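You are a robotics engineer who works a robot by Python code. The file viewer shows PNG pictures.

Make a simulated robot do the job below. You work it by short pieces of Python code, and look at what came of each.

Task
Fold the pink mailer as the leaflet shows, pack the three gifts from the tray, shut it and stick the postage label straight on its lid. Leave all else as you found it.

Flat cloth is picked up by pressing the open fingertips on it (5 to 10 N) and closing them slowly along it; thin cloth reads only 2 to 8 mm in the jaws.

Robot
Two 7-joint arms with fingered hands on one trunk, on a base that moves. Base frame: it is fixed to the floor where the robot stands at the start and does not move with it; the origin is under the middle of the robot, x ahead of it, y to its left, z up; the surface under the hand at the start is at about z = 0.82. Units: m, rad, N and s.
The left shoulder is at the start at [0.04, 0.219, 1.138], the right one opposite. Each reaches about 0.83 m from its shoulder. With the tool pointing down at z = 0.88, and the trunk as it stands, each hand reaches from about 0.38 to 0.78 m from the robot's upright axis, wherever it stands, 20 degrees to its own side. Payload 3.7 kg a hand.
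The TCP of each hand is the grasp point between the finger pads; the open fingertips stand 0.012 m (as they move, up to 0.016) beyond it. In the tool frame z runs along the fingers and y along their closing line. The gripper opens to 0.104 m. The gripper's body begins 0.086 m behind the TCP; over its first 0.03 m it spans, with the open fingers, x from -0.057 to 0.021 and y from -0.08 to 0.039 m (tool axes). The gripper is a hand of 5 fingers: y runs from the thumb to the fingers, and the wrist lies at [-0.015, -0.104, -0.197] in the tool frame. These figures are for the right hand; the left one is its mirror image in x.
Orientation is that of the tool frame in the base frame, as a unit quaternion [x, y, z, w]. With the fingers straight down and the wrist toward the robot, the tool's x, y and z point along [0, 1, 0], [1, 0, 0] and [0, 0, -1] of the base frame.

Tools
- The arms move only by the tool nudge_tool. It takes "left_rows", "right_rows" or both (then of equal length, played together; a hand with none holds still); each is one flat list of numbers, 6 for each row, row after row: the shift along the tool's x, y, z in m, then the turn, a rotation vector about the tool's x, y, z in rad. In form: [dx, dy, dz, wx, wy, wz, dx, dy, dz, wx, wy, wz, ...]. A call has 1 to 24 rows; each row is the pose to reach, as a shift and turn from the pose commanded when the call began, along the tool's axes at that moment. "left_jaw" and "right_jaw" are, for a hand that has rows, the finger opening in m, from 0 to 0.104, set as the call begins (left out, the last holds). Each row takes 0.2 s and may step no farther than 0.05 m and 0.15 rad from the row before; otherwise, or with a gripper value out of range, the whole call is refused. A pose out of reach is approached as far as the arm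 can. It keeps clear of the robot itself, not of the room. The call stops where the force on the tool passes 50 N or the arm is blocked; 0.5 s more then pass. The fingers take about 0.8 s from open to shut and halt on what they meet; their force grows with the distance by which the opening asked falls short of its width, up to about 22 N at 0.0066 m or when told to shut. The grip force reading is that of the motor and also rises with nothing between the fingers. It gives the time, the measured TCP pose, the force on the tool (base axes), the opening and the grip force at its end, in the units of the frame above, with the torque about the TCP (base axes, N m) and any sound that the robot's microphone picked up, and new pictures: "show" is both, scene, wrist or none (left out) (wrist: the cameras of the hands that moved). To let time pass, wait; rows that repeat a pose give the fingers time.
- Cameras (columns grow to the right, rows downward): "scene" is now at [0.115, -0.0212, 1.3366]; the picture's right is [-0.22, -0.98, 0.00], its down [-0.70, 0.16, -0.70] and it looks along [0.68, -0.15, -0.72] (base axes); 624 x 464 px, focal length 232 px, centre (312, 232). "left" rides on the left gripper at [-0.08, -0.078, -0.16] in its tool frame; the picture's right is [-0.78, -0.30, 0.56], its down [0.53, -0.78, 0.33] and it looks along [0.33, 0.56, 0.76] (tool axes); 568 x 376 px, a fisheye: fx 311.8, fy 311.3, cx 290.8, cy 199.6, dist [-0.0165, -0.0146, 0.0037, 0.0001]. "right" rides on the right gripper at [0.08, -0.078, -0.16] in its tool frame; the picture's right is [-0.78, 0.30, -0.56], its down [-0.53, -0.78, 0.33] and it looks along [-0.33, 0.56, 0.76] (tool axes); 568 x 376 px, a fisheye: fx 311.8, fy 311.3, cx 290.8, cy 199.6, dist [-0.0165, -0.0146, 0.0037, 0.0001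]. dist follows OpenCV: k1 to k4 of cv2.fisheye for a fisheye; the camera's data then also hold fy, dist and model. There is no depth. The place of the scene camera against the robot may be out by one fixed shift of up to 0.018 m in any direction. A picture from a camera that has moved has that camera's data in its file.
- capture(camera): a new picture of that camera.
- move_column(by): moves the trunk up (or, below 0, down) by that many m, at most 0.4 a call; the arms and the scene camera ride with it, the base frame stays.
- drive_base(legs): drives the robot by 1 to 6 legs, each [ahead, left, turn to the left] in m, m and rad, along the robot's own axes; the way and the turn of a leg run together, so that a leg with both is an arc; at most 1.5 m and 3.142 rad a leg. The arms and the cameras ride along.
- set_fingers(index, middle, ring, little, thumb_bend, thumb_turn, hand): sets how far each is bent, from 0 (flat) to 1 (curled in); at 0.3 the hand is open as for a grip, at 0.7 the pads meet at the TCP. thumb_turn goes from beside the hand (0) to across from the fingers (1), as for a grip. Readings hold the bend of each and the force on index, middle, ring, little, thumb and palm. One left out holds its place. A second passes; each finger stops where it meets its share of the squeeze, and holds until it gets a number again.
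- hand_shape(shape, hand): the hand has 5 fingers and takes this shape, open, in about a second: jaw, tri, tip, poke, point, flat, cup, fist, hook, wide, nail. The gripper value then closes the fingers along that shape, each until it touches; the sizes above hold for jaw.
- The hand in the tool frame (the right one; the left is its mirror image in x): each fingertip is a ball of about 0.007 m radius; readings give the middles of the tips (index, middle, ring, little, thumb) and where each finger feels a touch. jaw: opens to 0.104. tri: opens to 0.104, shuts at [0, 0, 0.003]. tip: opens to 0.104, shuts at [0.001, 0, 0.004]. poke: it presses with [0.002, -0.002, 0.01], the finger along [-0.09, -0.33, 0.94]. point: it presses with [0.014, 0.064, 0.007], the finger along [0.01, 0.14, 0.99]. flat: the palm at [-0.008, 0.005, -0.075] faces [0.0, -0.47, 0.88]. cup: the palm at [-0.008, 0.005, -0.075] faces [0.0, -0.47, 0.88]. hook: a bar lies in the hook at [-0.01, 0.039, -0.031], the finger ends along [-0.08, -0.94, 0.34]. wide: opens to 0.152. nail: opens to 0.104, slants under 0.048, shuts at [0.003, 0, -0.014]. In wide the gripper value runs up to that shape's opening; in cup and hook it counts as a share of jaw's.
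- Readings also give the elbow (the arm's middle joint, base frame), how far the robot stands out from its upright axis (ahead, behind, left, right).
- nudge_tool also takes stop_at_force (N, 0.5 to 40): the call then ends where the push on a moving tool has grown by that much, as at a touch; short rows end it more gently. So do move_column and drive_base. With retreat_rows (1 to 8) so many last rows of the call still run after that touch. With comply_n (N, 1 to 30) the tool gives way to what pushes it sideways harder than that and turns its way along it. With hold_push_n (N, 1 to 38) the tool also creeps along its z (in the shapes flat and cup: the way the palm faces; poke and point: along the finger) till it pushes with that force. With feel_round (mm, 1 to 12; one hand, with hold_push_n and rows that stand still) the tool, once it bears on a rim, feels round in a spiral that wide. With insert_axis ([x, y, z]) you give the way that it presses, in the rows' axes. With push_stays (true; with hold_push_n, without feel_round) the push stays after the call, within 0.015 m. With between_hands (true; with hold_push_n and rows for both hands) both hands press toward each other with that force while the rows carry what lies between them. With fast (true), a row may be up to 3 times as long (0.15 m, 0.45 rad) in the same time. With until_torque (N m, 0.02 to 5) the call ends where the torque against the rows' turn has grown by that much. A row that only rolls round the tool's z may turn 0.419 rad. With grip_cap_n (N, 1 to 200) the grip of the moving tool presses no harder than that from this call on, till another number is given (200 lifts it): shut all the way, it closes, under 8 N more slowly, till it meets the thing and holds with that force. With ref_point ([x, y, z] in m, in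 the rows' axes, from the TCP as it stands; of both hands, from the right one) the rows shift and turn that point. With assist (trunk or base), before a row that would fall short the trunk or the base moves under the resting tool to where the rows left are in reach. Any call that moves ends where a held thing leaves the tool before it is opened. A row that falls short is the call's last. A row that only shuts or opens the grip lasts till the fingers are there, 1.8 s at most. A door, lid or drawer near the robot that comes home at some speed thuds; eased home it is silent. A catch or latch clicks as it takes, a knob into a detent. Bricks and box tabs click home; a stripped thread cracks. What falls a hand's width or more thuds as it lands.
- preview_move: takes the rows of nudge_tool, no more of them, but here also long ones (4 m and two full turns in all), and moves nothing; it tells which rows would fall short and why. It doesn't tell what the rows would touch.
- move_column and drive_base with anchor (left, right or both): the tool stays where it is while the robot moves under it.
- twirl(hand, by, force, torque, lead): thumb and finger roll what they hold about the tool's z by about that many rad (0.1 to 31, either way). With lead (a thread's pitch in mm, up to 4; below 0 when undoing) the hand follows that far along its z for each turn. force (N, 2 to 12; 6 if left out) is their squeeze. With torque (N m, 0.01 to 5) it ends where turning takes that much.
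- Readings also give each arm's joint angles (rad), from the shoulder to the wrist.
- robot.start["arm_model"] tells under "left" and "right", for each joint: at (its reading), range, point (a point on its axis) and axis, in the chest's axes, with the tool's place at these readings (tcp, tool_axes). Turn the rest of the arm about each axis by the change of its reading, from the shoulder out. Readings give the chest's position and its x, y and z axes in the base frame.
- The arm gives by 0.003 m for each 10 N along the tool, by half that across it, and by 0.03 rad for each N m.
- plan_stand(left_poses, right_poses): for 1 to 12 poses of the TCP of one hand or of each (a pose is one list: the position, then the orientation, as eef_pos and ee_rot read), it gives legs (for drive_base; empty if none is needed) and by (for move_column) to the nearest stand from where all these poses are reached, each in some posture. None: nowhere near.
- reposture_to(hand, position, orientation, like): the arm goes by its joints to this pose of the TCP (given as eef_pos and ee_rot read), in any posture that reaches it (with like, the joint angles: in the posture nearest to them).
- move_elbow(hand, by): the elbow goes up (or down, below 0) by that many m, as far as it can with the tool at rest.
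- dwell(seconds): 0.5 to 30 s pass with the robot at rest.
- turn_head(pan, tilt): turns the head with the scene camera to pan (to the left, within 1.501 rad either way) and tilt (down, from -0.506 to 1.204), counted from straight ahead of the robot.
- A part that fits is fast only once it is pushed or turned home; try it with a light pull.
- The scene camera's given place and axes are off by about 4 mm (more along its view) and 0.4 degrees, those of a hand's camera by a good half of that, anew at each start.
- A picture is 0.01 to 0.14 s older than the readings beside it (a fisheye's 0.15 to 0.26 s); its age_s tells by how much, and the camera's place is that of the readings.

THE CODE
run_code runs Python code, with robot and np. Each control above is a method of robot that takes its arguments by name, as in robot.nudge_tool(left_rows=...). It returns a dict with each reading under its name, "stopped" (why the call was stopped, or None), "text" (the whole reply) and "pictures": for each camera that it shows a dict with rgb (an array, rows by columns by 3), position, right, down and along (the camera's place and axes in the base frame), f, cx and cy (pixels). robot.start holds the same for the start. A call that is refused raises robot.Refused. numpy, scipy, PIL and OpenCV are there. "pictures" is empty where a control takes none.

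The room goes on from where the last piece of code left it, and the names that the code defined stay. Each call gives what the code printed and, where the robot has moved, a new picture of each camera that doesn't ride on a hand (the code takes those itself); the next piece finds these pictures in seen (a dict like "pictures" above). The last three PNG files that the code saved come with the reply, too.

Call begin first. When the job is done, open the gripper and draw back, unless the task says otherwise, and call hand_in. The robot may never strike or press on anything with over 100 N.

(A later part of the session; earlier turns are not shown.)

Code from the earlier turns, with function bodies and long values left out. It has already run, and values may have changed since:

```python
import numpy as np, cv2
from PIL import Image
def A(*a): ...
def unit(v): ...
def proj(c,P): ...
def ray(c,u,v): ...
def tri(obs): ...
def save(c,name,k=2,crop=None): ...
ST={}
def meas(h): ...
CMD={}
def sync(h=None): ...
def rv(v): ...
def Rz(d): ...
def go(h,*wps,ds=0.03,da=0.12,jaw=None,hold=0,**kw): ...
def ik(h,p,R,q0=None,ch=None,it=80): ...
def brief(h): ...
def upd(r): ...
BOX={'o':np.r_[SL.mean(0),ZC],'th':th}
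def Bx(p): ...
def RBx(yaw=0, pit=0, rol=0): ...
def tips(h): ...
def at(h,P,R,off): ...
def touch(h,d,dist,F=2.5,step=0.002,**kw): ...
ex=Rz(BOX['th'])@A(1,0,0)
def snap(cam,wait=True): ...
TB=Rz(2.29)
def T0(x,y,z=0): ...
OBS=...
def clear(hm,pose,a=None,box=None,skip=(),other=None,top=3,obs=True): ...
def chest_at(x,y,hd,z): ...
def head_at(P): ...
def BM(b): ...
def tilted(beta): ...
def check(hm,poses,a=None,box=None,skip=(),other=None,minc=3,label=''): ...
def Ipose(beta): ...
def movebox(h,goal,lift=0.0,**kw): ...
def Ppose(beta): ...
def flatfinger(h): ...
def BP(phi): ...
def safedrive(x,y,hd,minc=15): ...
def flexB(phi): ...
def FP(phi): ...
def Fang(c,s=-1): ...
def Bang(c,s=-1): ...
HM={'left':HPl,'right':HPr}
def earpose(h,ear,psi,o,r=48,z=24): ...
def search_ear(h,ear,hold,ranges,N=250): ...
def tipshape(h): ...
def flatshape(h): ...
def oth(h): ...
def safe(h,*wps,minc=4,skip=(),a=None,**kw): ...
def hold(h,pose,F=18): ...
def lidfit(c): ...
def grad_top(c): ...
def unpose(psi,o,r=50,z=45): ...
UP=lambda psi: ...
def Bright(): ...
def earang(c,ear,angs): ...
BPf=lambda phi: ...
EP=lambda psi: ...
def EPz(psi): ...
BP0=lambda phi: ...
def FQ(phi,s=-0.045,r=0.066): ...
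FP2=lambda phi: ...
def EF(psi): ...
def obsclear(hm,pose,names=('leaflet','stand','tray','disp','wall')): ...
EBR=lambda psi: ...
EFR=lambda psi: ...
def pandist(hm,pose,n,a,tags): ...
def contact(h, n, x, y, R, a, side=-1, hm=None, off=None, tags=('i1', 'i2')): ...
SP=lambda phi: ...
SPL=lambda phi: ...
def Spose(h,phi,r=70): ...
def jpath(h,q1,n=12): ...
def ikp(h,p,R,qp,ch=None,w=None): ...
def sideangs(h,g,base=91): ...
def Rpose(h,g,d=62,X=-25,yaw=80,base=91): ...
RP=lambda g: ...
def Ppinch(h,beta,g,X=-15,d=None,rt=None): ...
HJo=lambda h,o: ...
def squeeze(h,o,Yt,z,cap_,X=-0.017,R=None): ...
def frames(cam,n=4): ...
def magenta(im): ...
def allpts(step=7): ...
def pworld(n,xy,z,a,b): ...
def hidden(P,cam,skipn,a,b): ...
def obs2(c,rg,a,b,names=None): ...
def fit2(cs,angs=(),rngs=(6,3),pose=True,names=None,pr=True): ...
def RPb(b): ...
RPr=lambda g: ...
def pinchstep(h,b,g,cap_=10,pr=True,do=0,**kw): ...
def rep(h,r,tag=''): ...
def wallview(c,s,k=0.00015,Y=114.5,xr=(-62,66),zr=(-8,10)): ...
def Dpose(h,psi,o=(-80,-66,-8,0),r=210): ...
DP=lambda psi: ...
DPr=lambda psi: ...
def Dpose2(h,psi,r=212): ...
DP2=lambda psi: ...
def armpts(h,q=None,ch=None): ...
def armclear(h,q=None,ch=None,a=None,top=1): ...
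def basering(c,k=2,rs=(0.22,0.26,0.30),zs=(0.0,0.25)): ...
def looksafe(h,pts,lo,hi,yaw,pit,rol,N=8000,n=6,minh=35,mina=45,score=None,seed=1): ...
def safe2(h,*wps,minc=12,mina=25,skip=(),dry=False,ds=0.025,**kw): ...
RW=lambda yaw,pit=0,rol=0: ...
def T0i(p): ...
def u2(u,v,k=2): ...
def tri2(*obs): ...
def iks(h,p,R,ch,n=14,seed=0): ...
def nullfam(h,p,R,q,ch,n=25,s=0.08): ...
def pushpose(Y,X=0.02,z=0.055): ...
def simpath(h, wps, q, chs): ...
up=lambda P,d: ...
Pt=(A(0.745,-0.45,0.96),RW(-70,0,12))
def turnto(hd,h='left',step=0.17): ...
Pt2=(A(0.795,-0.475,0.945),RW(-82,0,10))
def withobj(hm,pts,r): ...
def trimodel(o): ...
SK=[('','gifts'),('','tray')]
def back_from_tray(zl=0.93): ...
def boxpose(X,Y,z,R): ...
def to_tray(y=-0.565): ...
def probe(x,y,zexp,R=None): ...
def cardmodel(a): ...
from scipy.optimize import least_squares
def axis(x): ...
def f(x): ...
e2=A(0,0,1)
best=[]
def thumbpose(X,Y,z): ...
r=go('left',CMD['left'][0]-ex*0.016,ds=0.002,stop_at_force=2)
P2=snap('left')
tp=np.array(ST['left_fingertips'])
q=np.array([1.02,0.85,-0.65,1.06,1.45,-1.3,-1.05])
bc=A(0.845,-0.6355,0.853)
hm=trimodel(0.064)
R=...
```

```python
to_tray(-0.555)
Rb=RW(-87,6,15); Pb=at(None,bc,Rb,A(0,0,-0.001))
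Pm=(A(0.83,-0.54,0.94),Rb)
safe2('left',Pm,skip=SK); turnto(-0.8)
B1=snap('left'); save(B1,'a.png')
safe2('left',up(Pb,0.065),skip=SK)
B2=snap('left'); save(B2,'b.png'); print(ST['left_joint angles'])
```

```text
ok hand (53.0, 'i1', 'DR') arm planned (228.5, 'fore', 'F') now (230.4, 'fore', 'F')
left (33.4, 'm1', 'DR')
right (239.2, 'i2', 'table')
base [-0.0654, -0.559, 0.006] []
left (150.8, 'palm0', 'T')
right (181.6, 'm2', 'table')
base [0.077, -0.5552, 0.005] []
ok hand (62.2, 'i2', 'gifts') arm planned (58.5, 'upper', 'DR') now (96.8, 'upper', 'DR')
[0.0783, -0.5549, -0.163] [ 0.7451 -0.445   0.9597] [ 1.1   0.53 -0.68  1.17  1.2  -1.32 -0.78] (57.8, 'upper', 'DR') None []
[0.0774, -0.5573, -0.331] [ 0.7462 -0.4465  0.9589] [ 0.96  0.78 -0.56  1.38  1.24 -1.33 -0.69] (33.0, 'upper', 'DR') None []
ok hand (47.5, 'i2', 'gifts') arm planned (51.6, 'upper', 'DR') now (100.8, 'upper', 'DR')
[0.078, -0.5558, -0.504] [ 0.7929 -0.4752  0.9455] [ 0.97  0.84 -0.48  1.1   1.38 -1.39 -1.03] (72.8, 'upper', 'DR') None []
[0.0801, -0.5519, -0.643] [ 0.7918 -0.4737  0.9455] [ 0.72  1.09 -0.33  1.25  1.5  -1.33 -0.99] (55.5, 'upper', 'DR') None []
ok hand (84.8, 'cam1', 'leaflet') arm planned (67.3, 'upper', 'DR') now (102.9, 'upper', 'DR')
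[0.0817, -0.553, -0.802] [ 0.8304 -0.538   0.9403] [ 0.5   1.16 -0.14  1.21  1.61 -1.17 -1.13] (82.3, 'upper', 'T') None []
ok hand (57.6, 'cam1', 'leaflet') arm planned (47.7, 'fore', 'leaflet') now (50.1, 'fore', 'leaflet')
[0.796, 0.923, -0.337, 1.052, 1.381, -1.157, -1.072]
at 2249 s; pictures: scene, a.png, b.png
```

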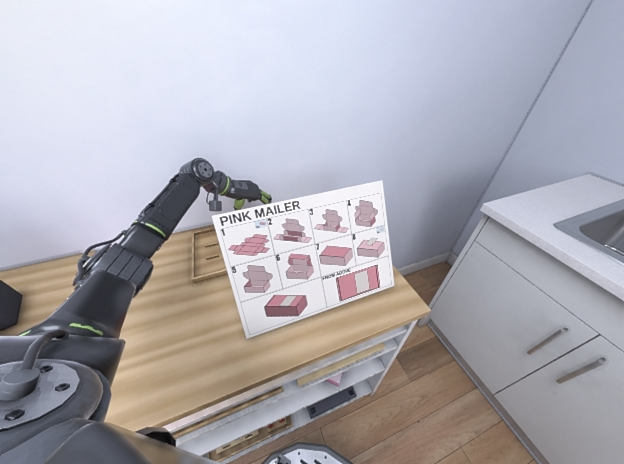

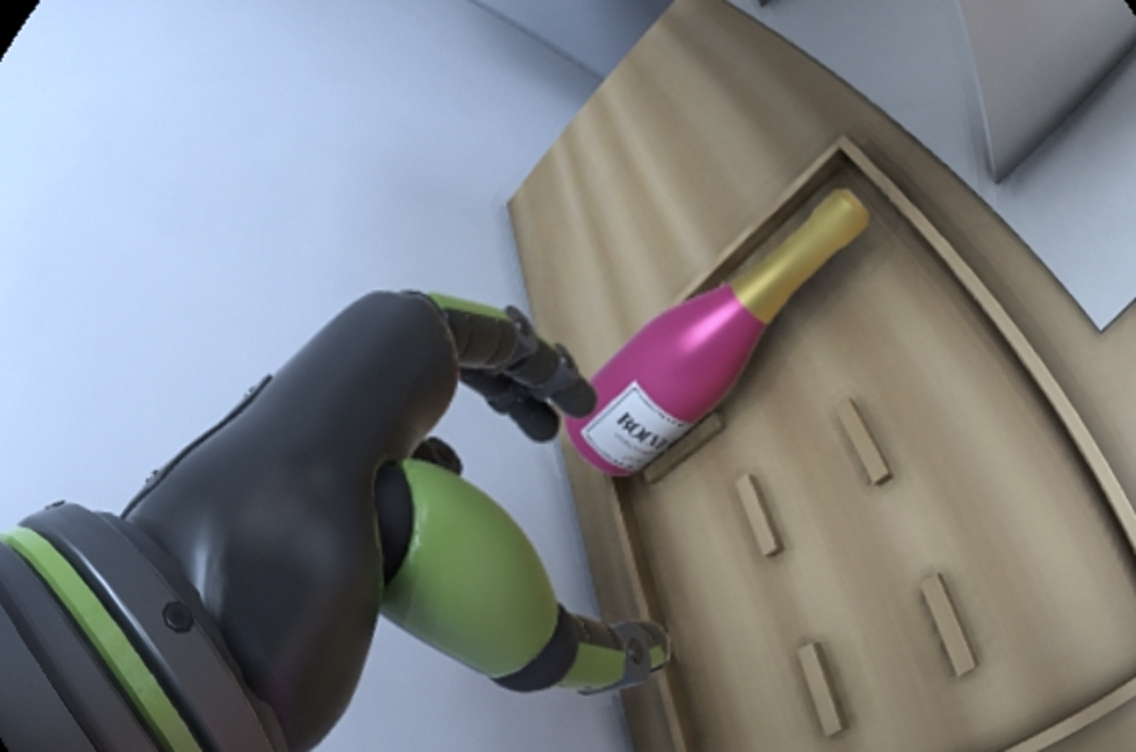

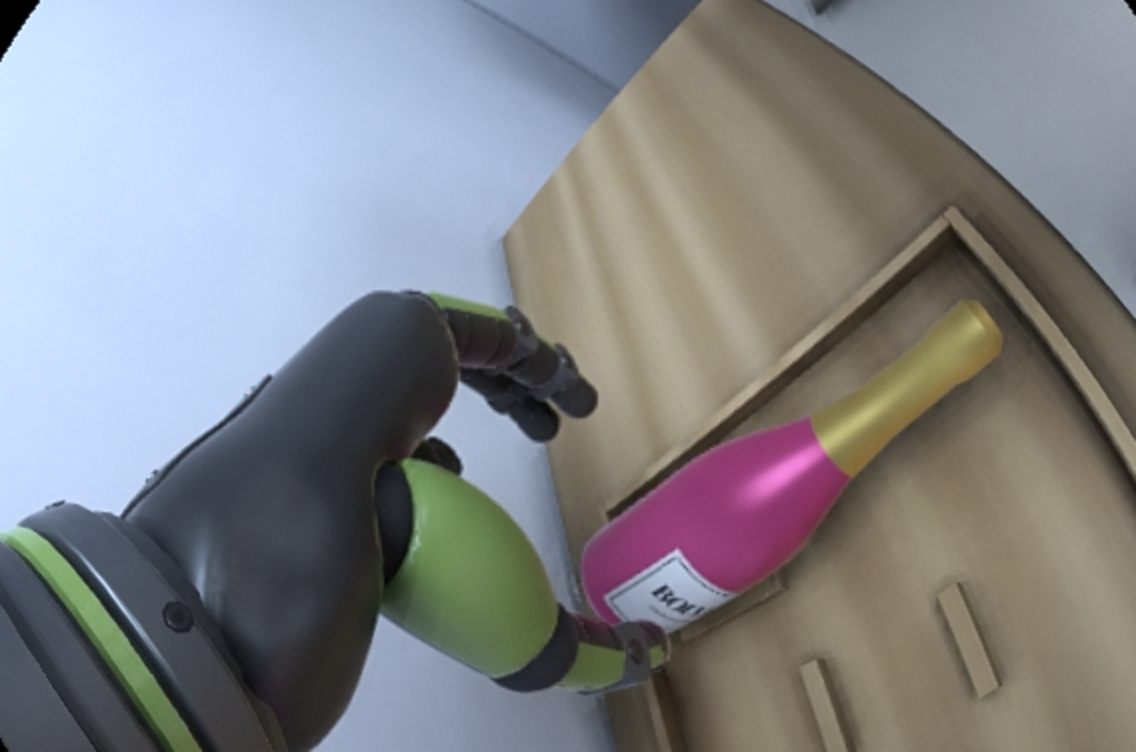

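```python
obs=[(B1,600,368),(B1,630,339),(B1,680,438),(B1,708,412),(B2,610,522),(B2,660,483),(B2,735,597),(B2,765,575)]
cen=[(B1,747,303),(B2,829,447),(B1,852,203),(B2,985,322)]
def f(x):
    o,d=axis(x); out=[]
    for c,u,v in obs:
        r_=ray(c,*u2(u,v)); n=unit(np.cross(d,r_)); out.append((abs((c['position']-o)@n)-x[3])*1000)
    for c,u,v in cen:
        r_=ray(c,*u2(u,v)); n=unit(np.cross(d,r_)); out.append(((c['position']-o)@n)*1000)
    out.append((x[1]-0.8495)*500)
    return out
s=least_squares(f,[-0.635,0.85,0.04,0.024]); print(s.x,np.round(s.fun,1))
print(tri2((B1,852,203),(B2,985,322)),tri2((B1,843,137),(B2,951,206)),tri2((B1,714,420),(B2,772,582)),tri2((B1,637,381),(B2,678,549)))
o,d=axis(s.x); e1=unit(np.cross(d,[0,0,1])); ims=[]
for c in(B1,B2):
    im=cv2.resize(c['rgb'],None,fx=3,fy=3,interpolation=cv2.INTER_CUBIC)
    for xx in(0.83,0.85,0.87,0.895):
        c0=o+d*(xx-0.85); P_=np.array([c0+s.x[3]*(np.cos(t)*e1+np.sin(t)*e2) for t in np.linspace(0,2*np.pi,40)]); cv2.polylines(im,[((proj(c,P_)+0.5)*3).astype(np.int32)],True,(255,255,0),1)
    ims.append(im[250:1050,800:1550])
Image.fromarray(np.hstack(ims)).save('a.png')
```

```text
[-0.6396  0.8483  0.0447  0.0272] [-0.2 -0.5  1.  -0.1  0.2  0.4  0.2 -1.2 -0.   0.1 -0.6  0.6 -0.6]
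(array([ 0.7215, -0.6428,  0.852 ]), [0.0004, 0.0004]) (array([ 0.7033, -0.7027,  0.829 ]), [0.0003, 0.0003]) (array([ 0.8435, -0.6154,  0.8274]), [0.0002, 0.0002]) (array([ 0.8501, -0.6294,  0.8717]), [0.0003, 0.0003])
at 2249 s; pictures: a.png
```

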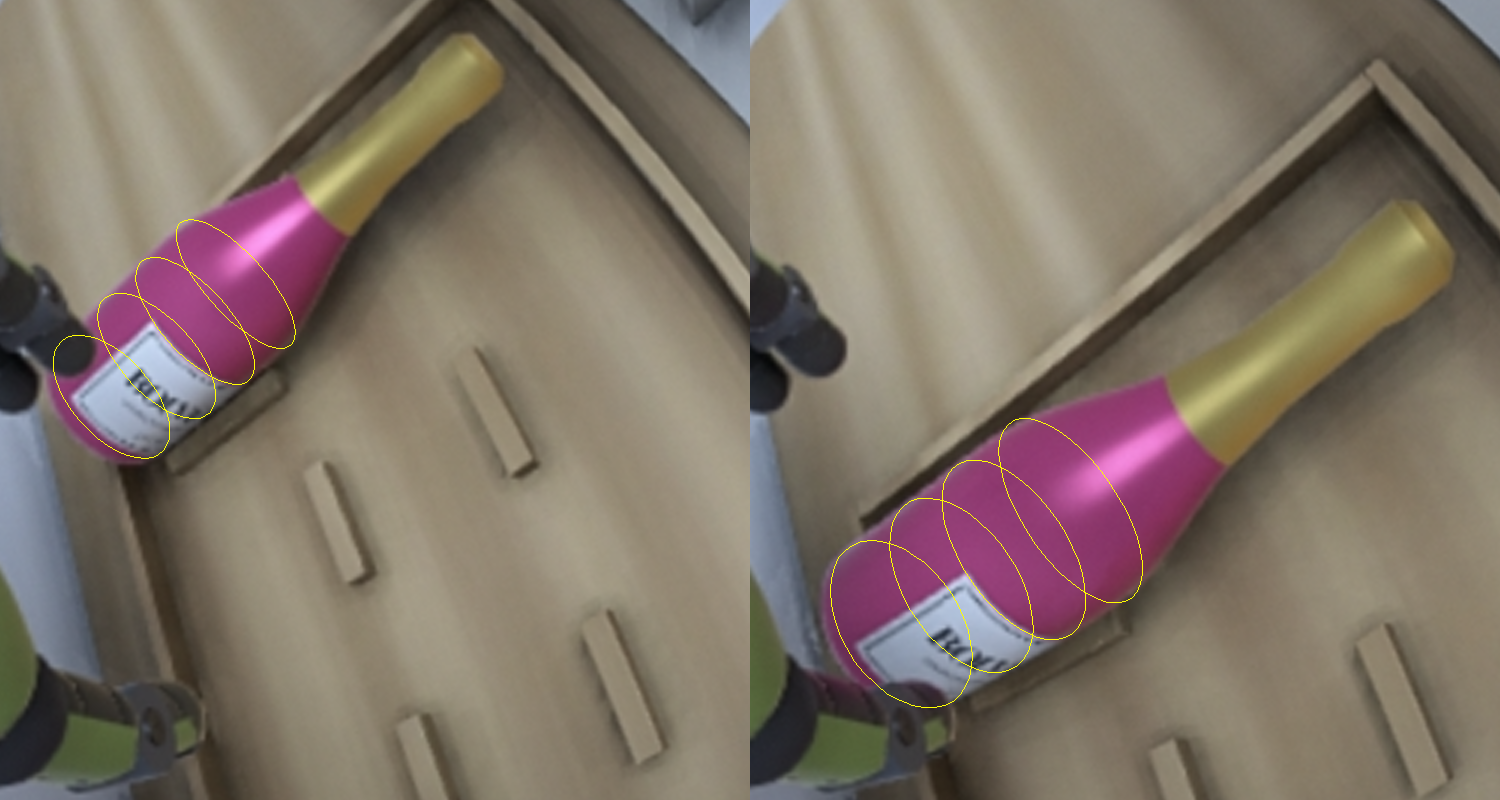

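```python
bc=A(0.847,-0.6375,0.853); Pb=at(None,bc,Rb,A(0,0,-0.001))
safe2('left',up(Pb,0.04),skip=SK)
r=go('left',Pb,ds=0.004,stop_at_force=2); print(tips('left')[[0,1,4]],armclear('left'))
if not r['stopped']:
    r=go('left',CMD['left'],jaw=0.0,hold=7,grip_cap_n=18,soft=True); print(ST['left_fingertips'])
    c=snap('left'); save(c,'a.png')
```

```text
ok hand (57.2, 't3', 'table') arm planned (46.5, 'fore', 'leaflet') now (49.6, 'fore', 'leaflet')
L p=[ 0.8465 -0.6383  0.8526] err=[-0.8 -0.7  0.6] ang=0.004 F=[-0.3, 0.8, 0.0] T=[0.02, 0.01, 0.02] open=0.0706 ff=[0.1, 0.0, 0.1, 0.0, 0.1, 0.0]
[[ 0.842  -0.6823  0.8512]
 [ 0.8597 -0.6806  0.8553]
 [ 0.845  -0.5952  0.8461]] [(51.2, 'fore', 'leaflet')]
L p=[ 0.8467 -0.6381  0.8524] err=[-0.6 -0.5  0.4] ang=0.003 F=[-0.9, 0.5, -0.3] T=[0.0, 0.01, -0.01] open=0.0454 ff=[8.9, 8.3, 0.0, 0.1, 17.6, 0.0] meanF=[-0.08, 0.1, -0.14]
  >> ['left: [[-0.0081, 0.0257, 0.0032], [0.0093, 0.0251, 0.0034], -, -, [0.0002, -0.0271, 0.0024]]']
[[-0.0076, 0.0298, 0.0037], [0.0092, 0.0304, 0.0042], [0.025, -0.0051, -0.0646], [0.0374, -0.0056, -0.0702], [-0.0007, -0.0319, 0.0031]]
at 2256 s; pictures: scene, a.png
```

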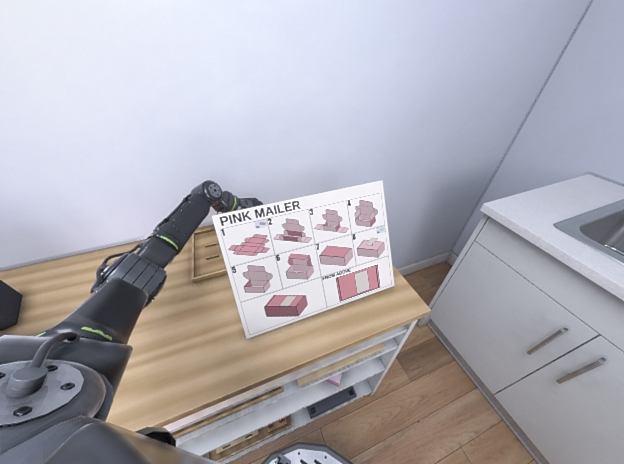

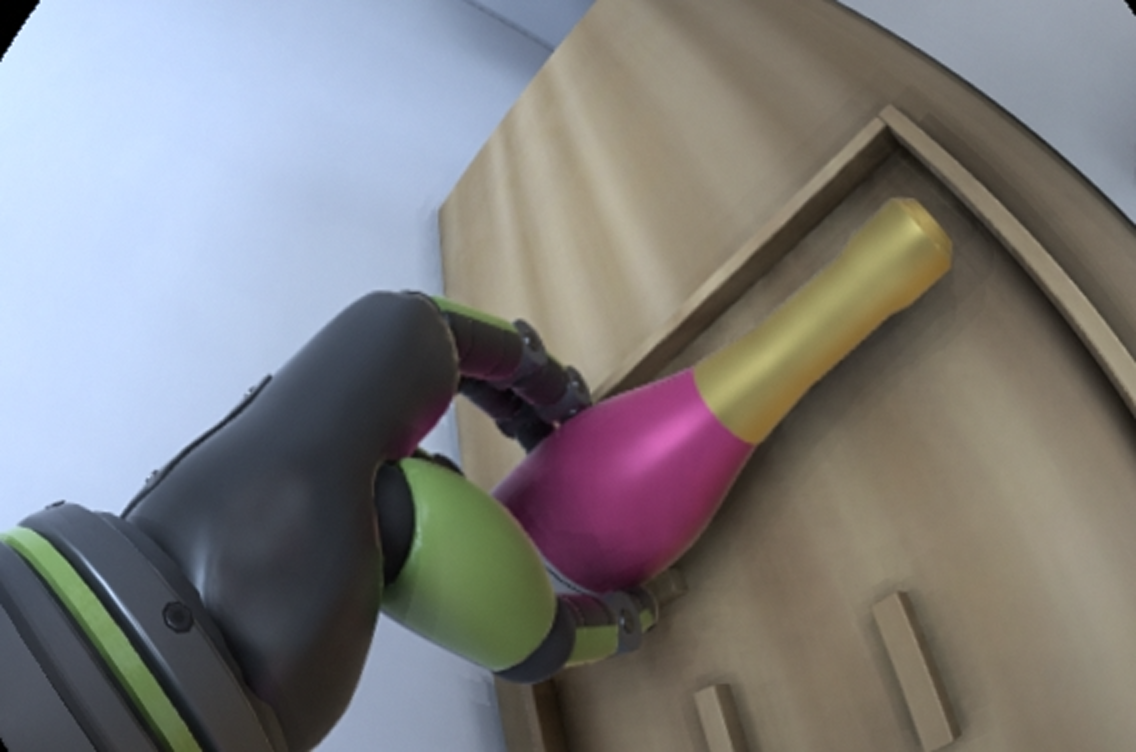

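```python
Bg=c; Rg_meas=meas('left')
r=go('left',CMD['left'][0]+A(0,0,0.018),ds=0.003,soft=True)
c1=snap('left'); upd(robot.dwell(seconds=5)); print(brief('left')); c2=snap('left')
Image.fromarray(np.hstack([cv2.resize(x['rgb'][60:350,220:520],None,fx=2,fy=2,interpolation=cv2.INTER_CUBIC) for x in(Bg,c1,c2)])).save('a.png')
```

```text
L p=[ 0.8476 -0.6414  0.8696] err=[ 0.3 -3.8 -0.4] ang=0.003 F=[-0.5, 0.3, -2.8] T=[0.0, -0.02, -0.03] open=0.0455 ff=[9.0, 8.4, 0.1, 0.1, 17.5, 0.0]
  >> ['left: [[-0.0082, 0.0255, 0.0033], [0.0091, 0.0254, 0.0029], -, -, [-0.0003, -0.0269, 0.0015]]']
L p=[ 0.8477 -0.6411  0.8693] err=[ 0.4 -3.5 -0.7] ang=0.003 F=[-0.2, 0.0, -3.6] T=[-0.01, -0.04, 0.0] open=0.0456 ff=[9.3, 8.2, 0.0, 0.0, 17.9, 0.0] meanF=[-0.12, -0.13, -3.6]
at 2263 s; pictures: scene, a.png
```

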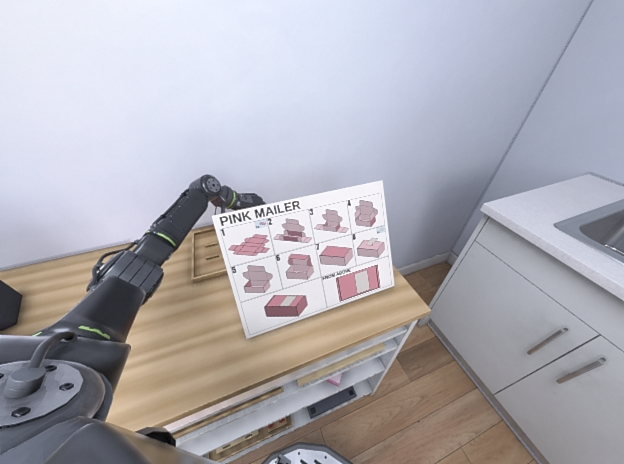

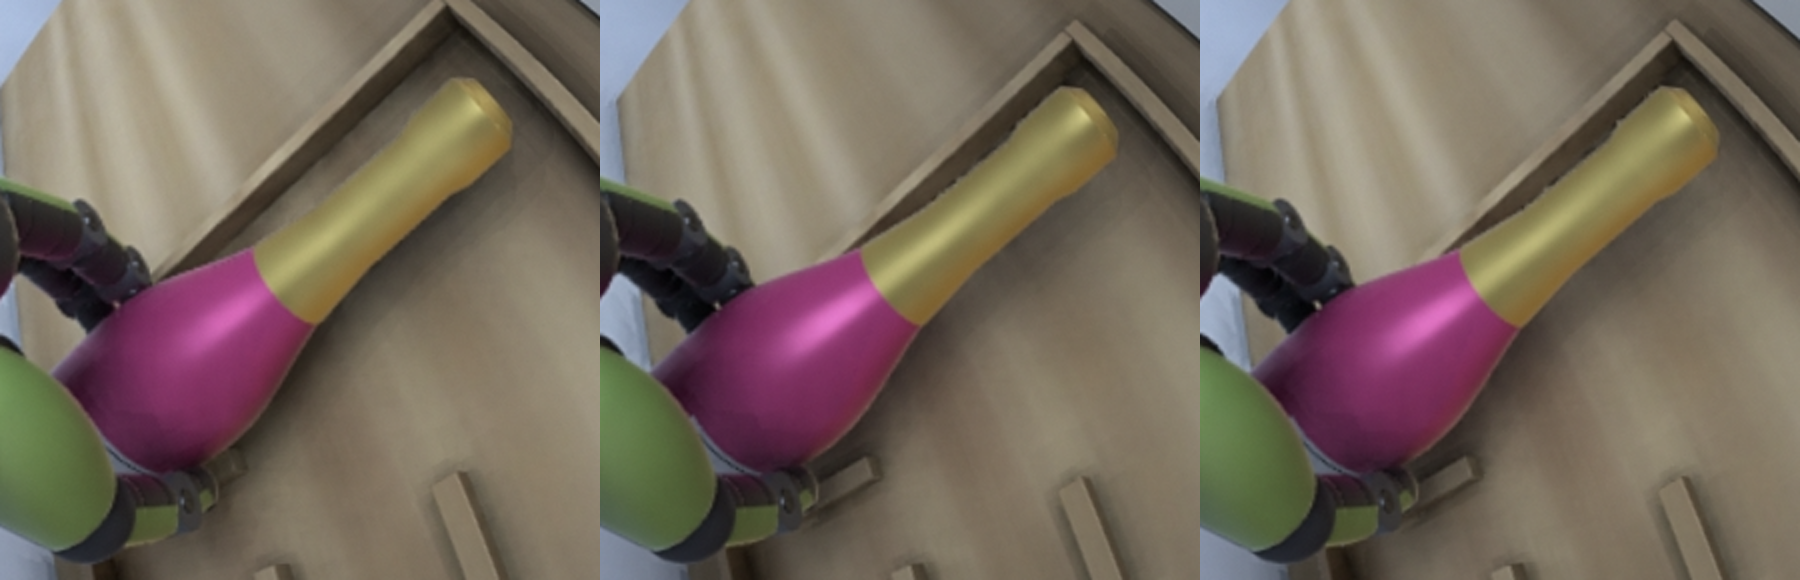

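```python
axT=Rb.T@A(np.cos(0.045),np.sin(0.045),0)
def botmodel(o=0.053):
    hm=trimodel(o)
    for s_,r_ in((0.04,0.02),(0.028,0.027),(0.015,0.027),(0,0.027),(-0.015,0.026),(-0.03,0.024),(-0.045,0.02),(-0.06,0.015),(-0.075,0.012),(-0.09,0.011),(-0.105,0.012),(-0.117,0.012)):
        hm=withobj(hm,[A(0,0,-0.001)+axT*s_],r_)
    return hm
HM['left']=botmodel()
safe2('left',(A(0.847,-0.635,0.915),Rb),(A(0.83,-0.54,0.94),Rb),skip=SK,ds=0.015)
turnto(-0.65)
safe2('left',(Pt2[0],RW(-82,3,14)),skip=SK,ds=0.015)
turnto(-0.33)
safe2('left',(Pt[0],RW(-70,3,14)),ds=0.015)
turnto(0.0)
safe2('left',(A(0.62,-0.37,0.98),RW(-45,3,14)),(A(0.545,-0.33,0.99),RW(-12,3,14)),ds=0.015)
print(brief('left'),ST['left_joint angles']); c=snap('left'); save(c,'a.png')
```

```text
ok hand (39.0, 'obj', 'table') arm planned (47.3, 'fore', 'leaflet') now (86.0, 'upper', 'T')
[0.0788, -0.5571, -0.65] [ 0.8302 -0.5419  0.9402] [ 0.85  0.9  -0.35  1.07  1.43 -1.26 -1.15] (103.7, 'upper', 'DR') None ['left: [[-0.0092, 0.0262, 0.0023], [0.0075, 0.0255, 0.0044], -, -, [-0.0003, -0.0274, 0.0013]]']
ok hand (77.6, 'obj', 'strut') arm planned (44.9, 'upper', 'DR') now (44.4, 'upper', 'DR')
[0.079, -0.5543, -0.478] [ 0.795  -0.4761  0.9453] [ 0.91  0.83 -0.42  1.16  1.35 -1.33 -1.05] (63.0, 'upper', 'DR') None ['left: [[-0.0078, 0.0247, 0.0039], [0.0089, 0.0261, 0.0043], -, -, [-0.0007, -0.0288, 0.0038]]']
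[0.0801, -0.5538, -0.326] [ 0.7949 -0.4742  0.9458] [ 1.08  0.59 -0.52  0.96  1.28 -1.34 -1.13] (83.7, 'upper', 'DR') None ['left: [[-0.0077, 0.0251, 0.0032], [0.0091, 0.0258, 0.0039], -, -, [-0.0004, -0.0275, 0.0026]]']
ok hand (38.9, 'obj', 'gifts') arm planned (28.7, 'upper', 'DR') now (29.1, 'upper', 'DR')
[0.0785, -0.5528, -0.152] [ 0.7447 -0.4482  0.9595] [ 1.04  0.51 -0.58  1.23  1.15 -1.31 -0.8 ] (54.5, 'upper', 'DR') None ['left: [[-0.0084, 0.0244, 0.0032], [0.0093, 0.0257, 0.0046], -, -, [0.0, -0.0272, 0.0034]]']
[0.079, -0.5561, -0.001] [ 0.7462 -0.4494  0.9606] [ 1.16  0.28 -0.66  1.    1.13 -1.28 -0.91] (86.1, 'upper', 'DR') None ['left: [[-0.0081, 0.0242, 0.0029], [0.0095, 0.0261, 0.004], -, -, [-0.0004, -0.0273, 0.003]]']
ok hand (52.3, 'obj', 'gifts') arm planned (59.4, 'fore', 'DR') now (75.1, 'upper', 'F')
L p=[ 0.5461 -0.3309  0.9891] err=[ 0.4 -0.4 -0.4] ang=0.002 F=[-0.6, -0.1, -3.4] T=[0.06, 0.0, 0.01] open=0.0442 ff=[8.3, 9.2, 0.0, 0.1, 17.6, 0.1] [0.75, 0.712, -0.532, 2.224, 0.586, -1.822, 0.487]
at 2288 s; pictures: scene, a.png
```

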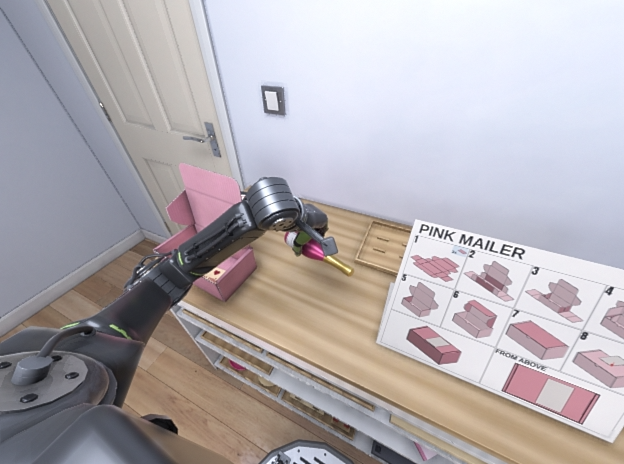

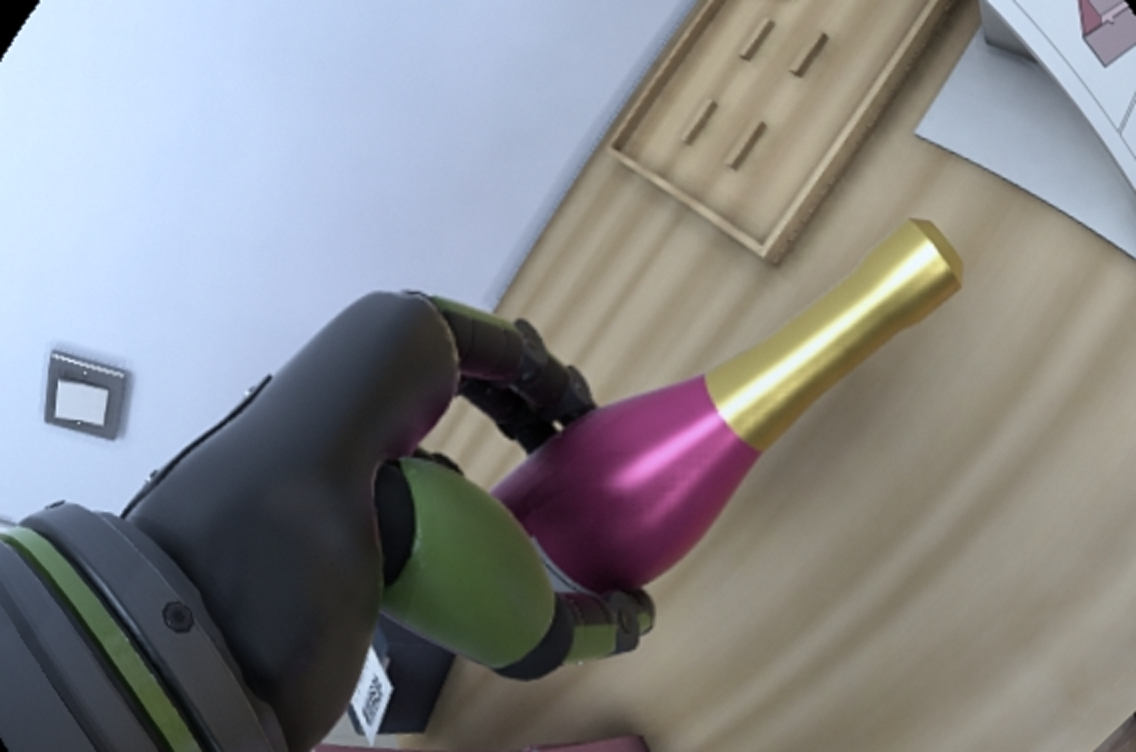

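```python
safedrive(-0.075,-0.556,0.0)
safedrive(-0.075,-0.25,0.0)
head_at(BOX['o']+A(0,-0.0,0.05))
c=snap('scene',wait=False); cl=snap('left',wait=False); fit2([c,cl],angs=('B','lid')); save(cl,'a.png'); save(c,'b.png',k=6,crop=(240,170,380,300)); print(brief('left'))
SB,CB=c,cl
```

```text
left (92.7, 'obj', 'leaflet')
right (182.5, 'i2', 'table')
base [-0.0735, -0.5506, -0.008] ['left: [[-0.0071, 0.0264, 0.0038], [0.0093, 0.0253, 0.0041], -, -, [-0.0014, -0.0272, 0.0028]]']
left (33.0, 'm1', 'DR')
right (243.1, 'i2', 'table')
base [-0.0743, -0.246, -0.003] ['left: [[-0.0079, 0.0264, 0.0035], [0.0084, 0.026, 0.0046], -, -, [-0.0004, -0.0271, 0.002]]']
box [ 0.4687 -0.0301  0.822 ] -0.69 {'B': 83.9, 'lid': 1.5} n [248, 163] res 0.34 camshift [-1.4 -0.2 -0.1  1.4  0.2  1.8]
L p=[ 0.3925 -0.0238  0.9896] err=[ 0.3 -4.4  0.8] ang=0.005 F=[-0.4, -0.4, -4.5] T=[0.02, 0.0, -0.01] open=0.0443 ff=[8.9, 8.6, 0.0, 0.0, 17.6, 0.0]
at 2293 s; pictures: scene, a.png, b.png
```

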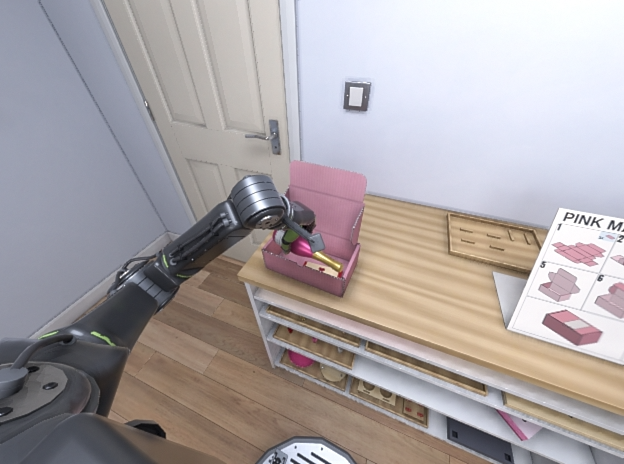

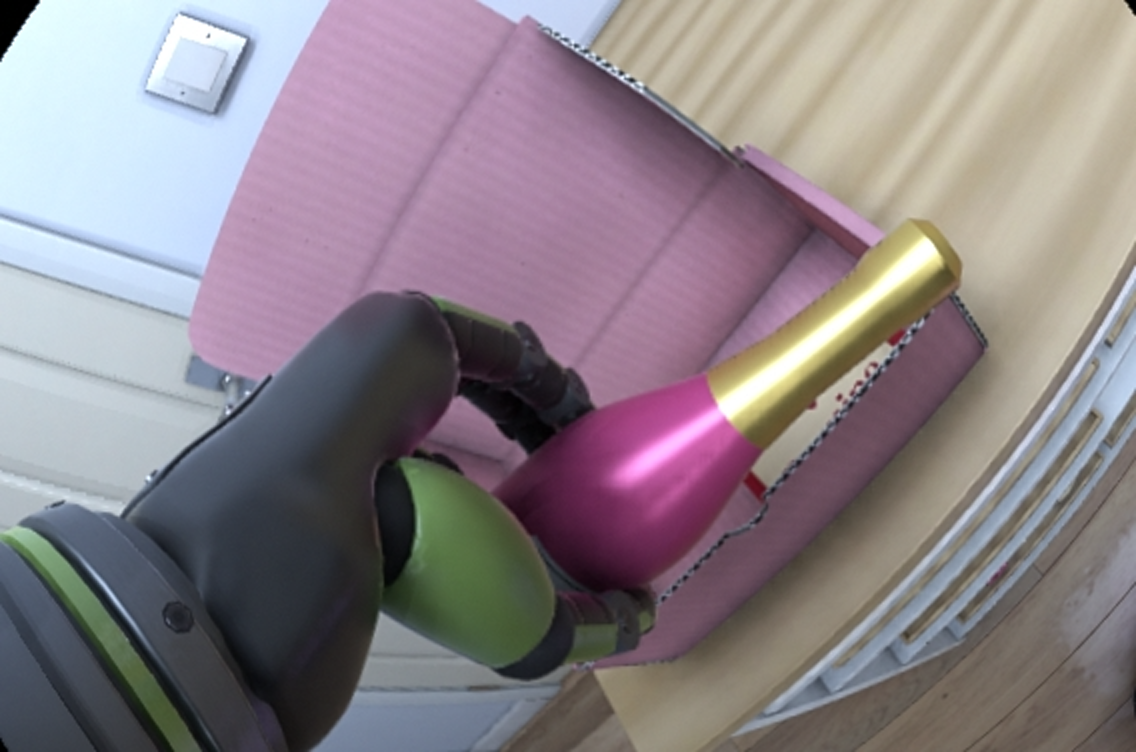

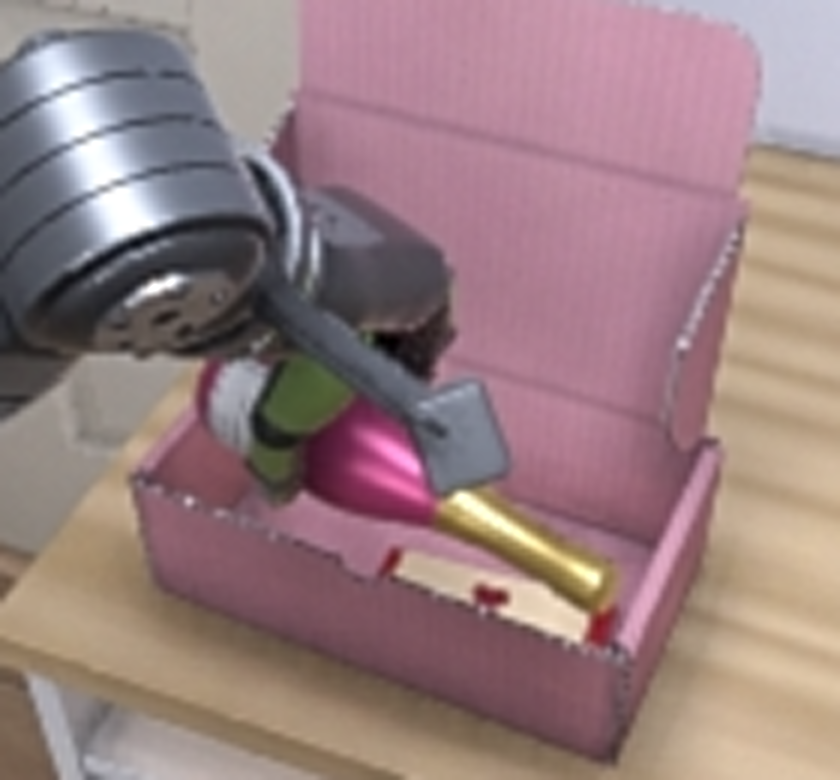

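```python
p,R=meas('left')
cap_,e=tri([(CB,*u2(938,254)),(SB,603/6+240-0.4,588/6+170-0.4)]); print(e,(cap_-p)@R)
g_,e=tri([(CB,*u2(734,412)),(SB,450/6+240-0.4,503/6+170-0.4)]); print(e,(g_-p)@R)
c0=A(0,-0.001,0.001); axT=unit(c0-(cap_-p)@R); print(axT,np.linalg.norm(c0-(cap_-p)@R))
def botmodel(o=0.053):
    hm=trimodel(o)
    for s_,r_ in((0.034,0.02),(0.026,0.027),(0.013,0.027),(0,0.027),(-0.015,0.026),(-0.03,0.024),(-0.045,0.02),(-0.06,0.015),(-0.075,0.012),(-0.09,0.011),(-0.105,0.012),(-0.117,0.012)):
        hm=withobj(hm,[c0+axT*s_],r_)
    return hm
HM['left']=botmodel()
def botR(yaw,pit):
    # rotation that puts the bottle's axis level along box Y turned by yaw
    R0=RBx(0,pit,15); a=R0@axT; t=Rz(BOX['th']+yaw)@A(0,1,0); v=np.cross(a,t); return rv(unit(v)*np.arcsin(np.linalg.norm(v)))@R0
for pit in(14,18,22):
  for X in(0.013,0.016):
    R=botR(6,pit); P=at(None,boxpose(X,0.042,0.029,R)[0],R,c0)
    print(pit,X,clear(trimodel(0.06),P,top=3),min(clear(HM['left'],up(P,d),top=1)[0] for d in(0.03,0.06,0.09,0.12)))
```

```text
[0.002, 0.002] [-0.1212 -0.0049 -0.0266]
[0.0007, 0.0007] [-0.057  -0.0075 -0.0196]
[0.9745 0.0312 0.2221] 0.12432806352421498
14 0.013 [(11.1, 't3', 'base'), (13.0, 'm0', 'B'), (13.1, 't3', 'table')] (10.1, 'obj', 'DL')
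14 0.016 [(10.0, 'm0', 'B'), (10.5, 'm0', 'lid'), (11.1, 't3', 'base')] (10.3, 'obj', 'DL')
18 0.013 [(9.0, 't3', 'base'), (11.0, 't3', 'table'), (16.8, 'm0', 'B')] (10.1, 'obj', 'DL')
18 0.016 [(9.0, 't3', 'base'), (11.0, 't3', 'table'), (13.8, 'm0', 'B')] (10.3, 'obj', 'DL')
22 0.013 [(7.1, 't3', 'base'), (9.1, 't3', 'table'), (14.4, 't0', 'F')] (10.1, 'obj', 'DL')
22 0.016 [(7.1, 't3', 'base'), (9.1, 't3', 'table'), (16.2, 'm1', 'B')] (10.3, 'obj', 'DL')
at 2293 s; pictures: none, as the robot has not moved
```

```python
Rp_=botR(6,18)
def bpose(X,Y,z,R=None):
    R=Rp_ if R is None else R; return at(None,boxpose(X,Y,z,R)[0],R,c0)
print(clear(trimodel(0.06),bpose(0.021,0.043,0.029),top=3))
safe2('left',bpose(-0.045,0.025,0.16,botR(3,8)),bpose(0.012,0.035,0.135),bpose(0.02,0.042,0.10),minc=5,ds=0.015)
r=go('left',bpose(0.021,0.043,0.042),ds=0.006,stop_at_force=2.5,soft=True); print(Bx(meas('left')[0]+meas('left')[1]@c0))
c=snap('left'); save(c,'a.png')
if not r['stopped']:
    r=touch('left',[0,0,-1],0.02,F=2.5,step=0.001,soft=True); print(Bx(meas('left')[0]+meas('left')[1]@c0))
    c=snap('left'); save(c,'b.png'); print(brief('left'))
```

```text
[(8.8, 'm0', 'B'), (8.9, 'm0', 'lid'), (9.0, 't3', 'base')]
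ok hand (11.2, 'obj', 'DR') arm planned (134.0, 'fore', 'F') now (136.2, 'fore', 'F')
L p=[0.491  0.0122 0.8656] err=[ 0.2 -0.4  0.4] ang=0.004 F=[-0.3, 0.4, -3.8] T=[0.0, 0.04, -0.01] open=0.0439 ff=[8.7, 8.2, 0.1, 0.0, 18.0, 0.0]
  >> ['left: [[-0.0082, 0.0252, 0.0045], [0.0087, 0.0255, 0.0045], -, -, [-0.0001, -0.0264, 0.0017]]']
[0.0212 0.0426 0.0424]
L p=[0.4905 0.0124 0.8504] err=[-0.3 -0.2  5.2] ang=0.004 F=[-0.3, -0.1, -1.7] T=[0.05, 0.06, 0.02] open=0.0442 ff=[9.5, 8.1, 0.0, 0.0, 18.5, 0.0]
  >> ['left: [[-0.0081, 0.0244, 0.0042], [0.0092, 0.0258, 0.0041], -, -, [-0.0002, -0.028, 0.002]]', 'stopped in row 19 (left hand): FORCEhe tool got']
[0.0207 0.0428 0.0272]
L p=[0.4906 0.0124 0.8504] err=[0.1 0.  0. ] ang=0.000 F=[0.3, -0.1, -2.6] T=[0.02, -0.02, -0.01] open=0.0442 ff=[9.5, 7.9, 0.0, 0.0, 18.4, 0.1] meanF=[-0.26, 0.08, -2.79]
at 2304 s; pictures: scene, a.png, b.png
```

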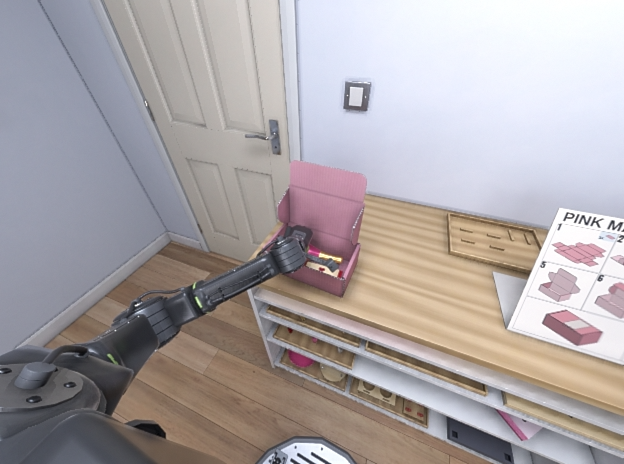

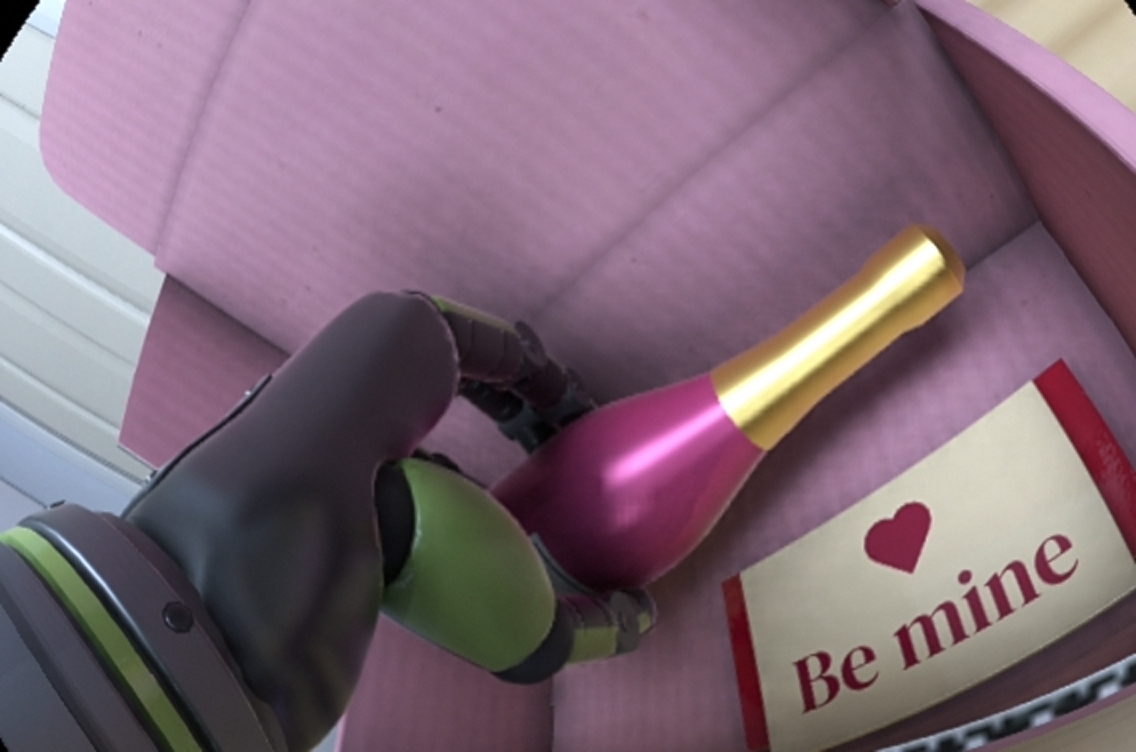

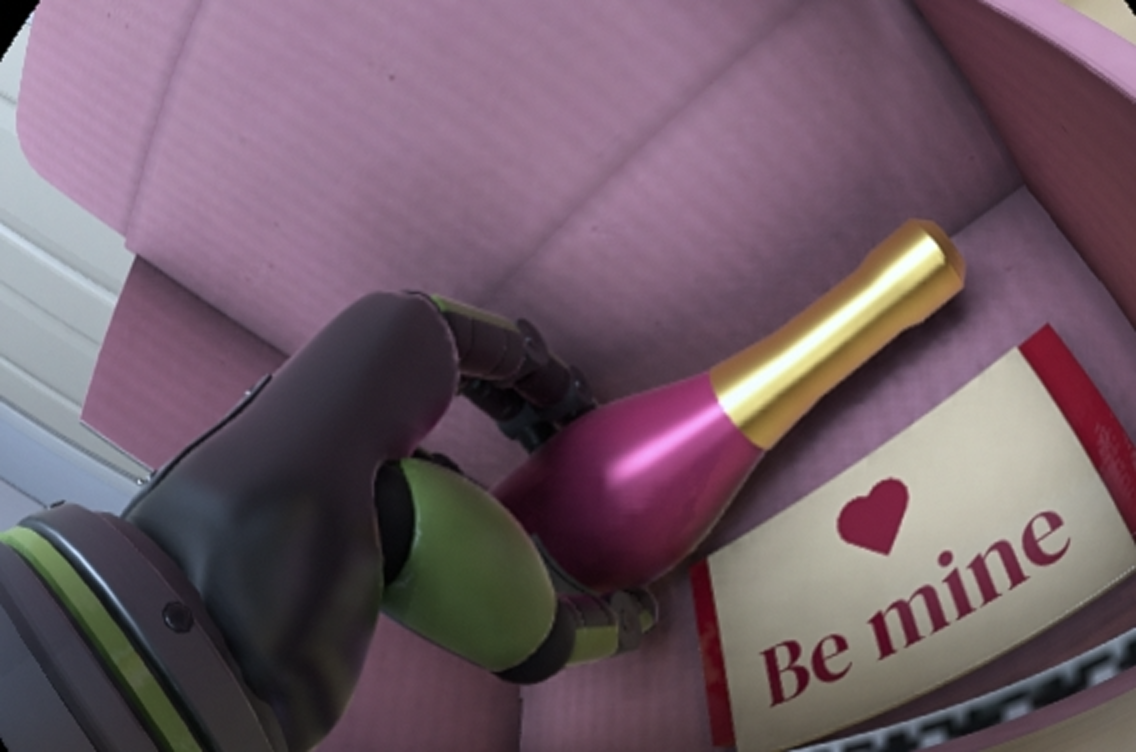

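```python
sync('left'); r=go('left',CMD['left'][0]-A(0,0,0.0012),hold=3,soft=True)
r=go('left',CMD['left'],jaw=0.052,hold=4,soft=True); sync('left')
r=go('left',CMD['left'],jaw=0.06,hold=5,soft=True); HM['left']=trimodel(0.06)
c=snap('left'); save(c,'a.png')
p,R=CMD['left']
r=go('left',p+unit(-R[:,2]+A(0,0,1.0))*0.045,ds=0.004,stop_at_force=3,soft=True)
c=snap('left'); save(c,'b.png')
```

```text
L p=[0.49   0.0125 0.8499] err=[-0.6  0.1  0.7] ang=0.002 F=[0.2, 0.5, -0.4] T=[0.01, -0.02, -0.01] open=0.0440 ff=[9.7, 8.5, 0.1, 0.0, 17.4, 0.1] meanF=[0.88, 0.69, -0.59]
  >> ['left: [[-0.0099, 0.0243, 0.0023], [0.0086, 0.0264, 0.004], -, -, [-0.0002, -0.0269, 0.0022]]']
L p=[0.4908 0.0133 0.8488] err=[ 0.2  0.9 -0.4] ang=0.000 F=[-2.0, 0.0, -0.4] T=[-0.02, -0.01, 0.0] open=0.0538 ff=[0.0, 0.9, 0.0, 0.1, 0.2, 0.0] meanF=[-0.16, 0.28, -0.16]
  >> ['left: [-, [0.0066, 0.0542, -0.0051], -, -, -]']
L p=[0.4908 0.0135 0.849 ] err=[0.  0.2 0.2] ang=0.003 F=[-1.8, 0.4, 0.5] T=[0.0, -0.07, 0.02] open=0.0597 ff=[0.0, 1.6, 0.0, 0.1, 0.0, 0.1] meanF=[-1.4, -0.19, -0.12]
  >> ['left: [-, [0.0057, 0.0567, -0.0058], -, -, -]']
L p=[0.4854 0.0084 0.8914] err=[ 0.9  0.8 -1.6] ang=0.000 F=[0.1, -0.5, -0.1] T=[0.04, -0.03, 0.0] open=0.0597 ff=[0.1, 0.0, 0.0, 0.1, 0.0, 0.0]
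at 2313 s; pictures: scene, a.png, b.png
```

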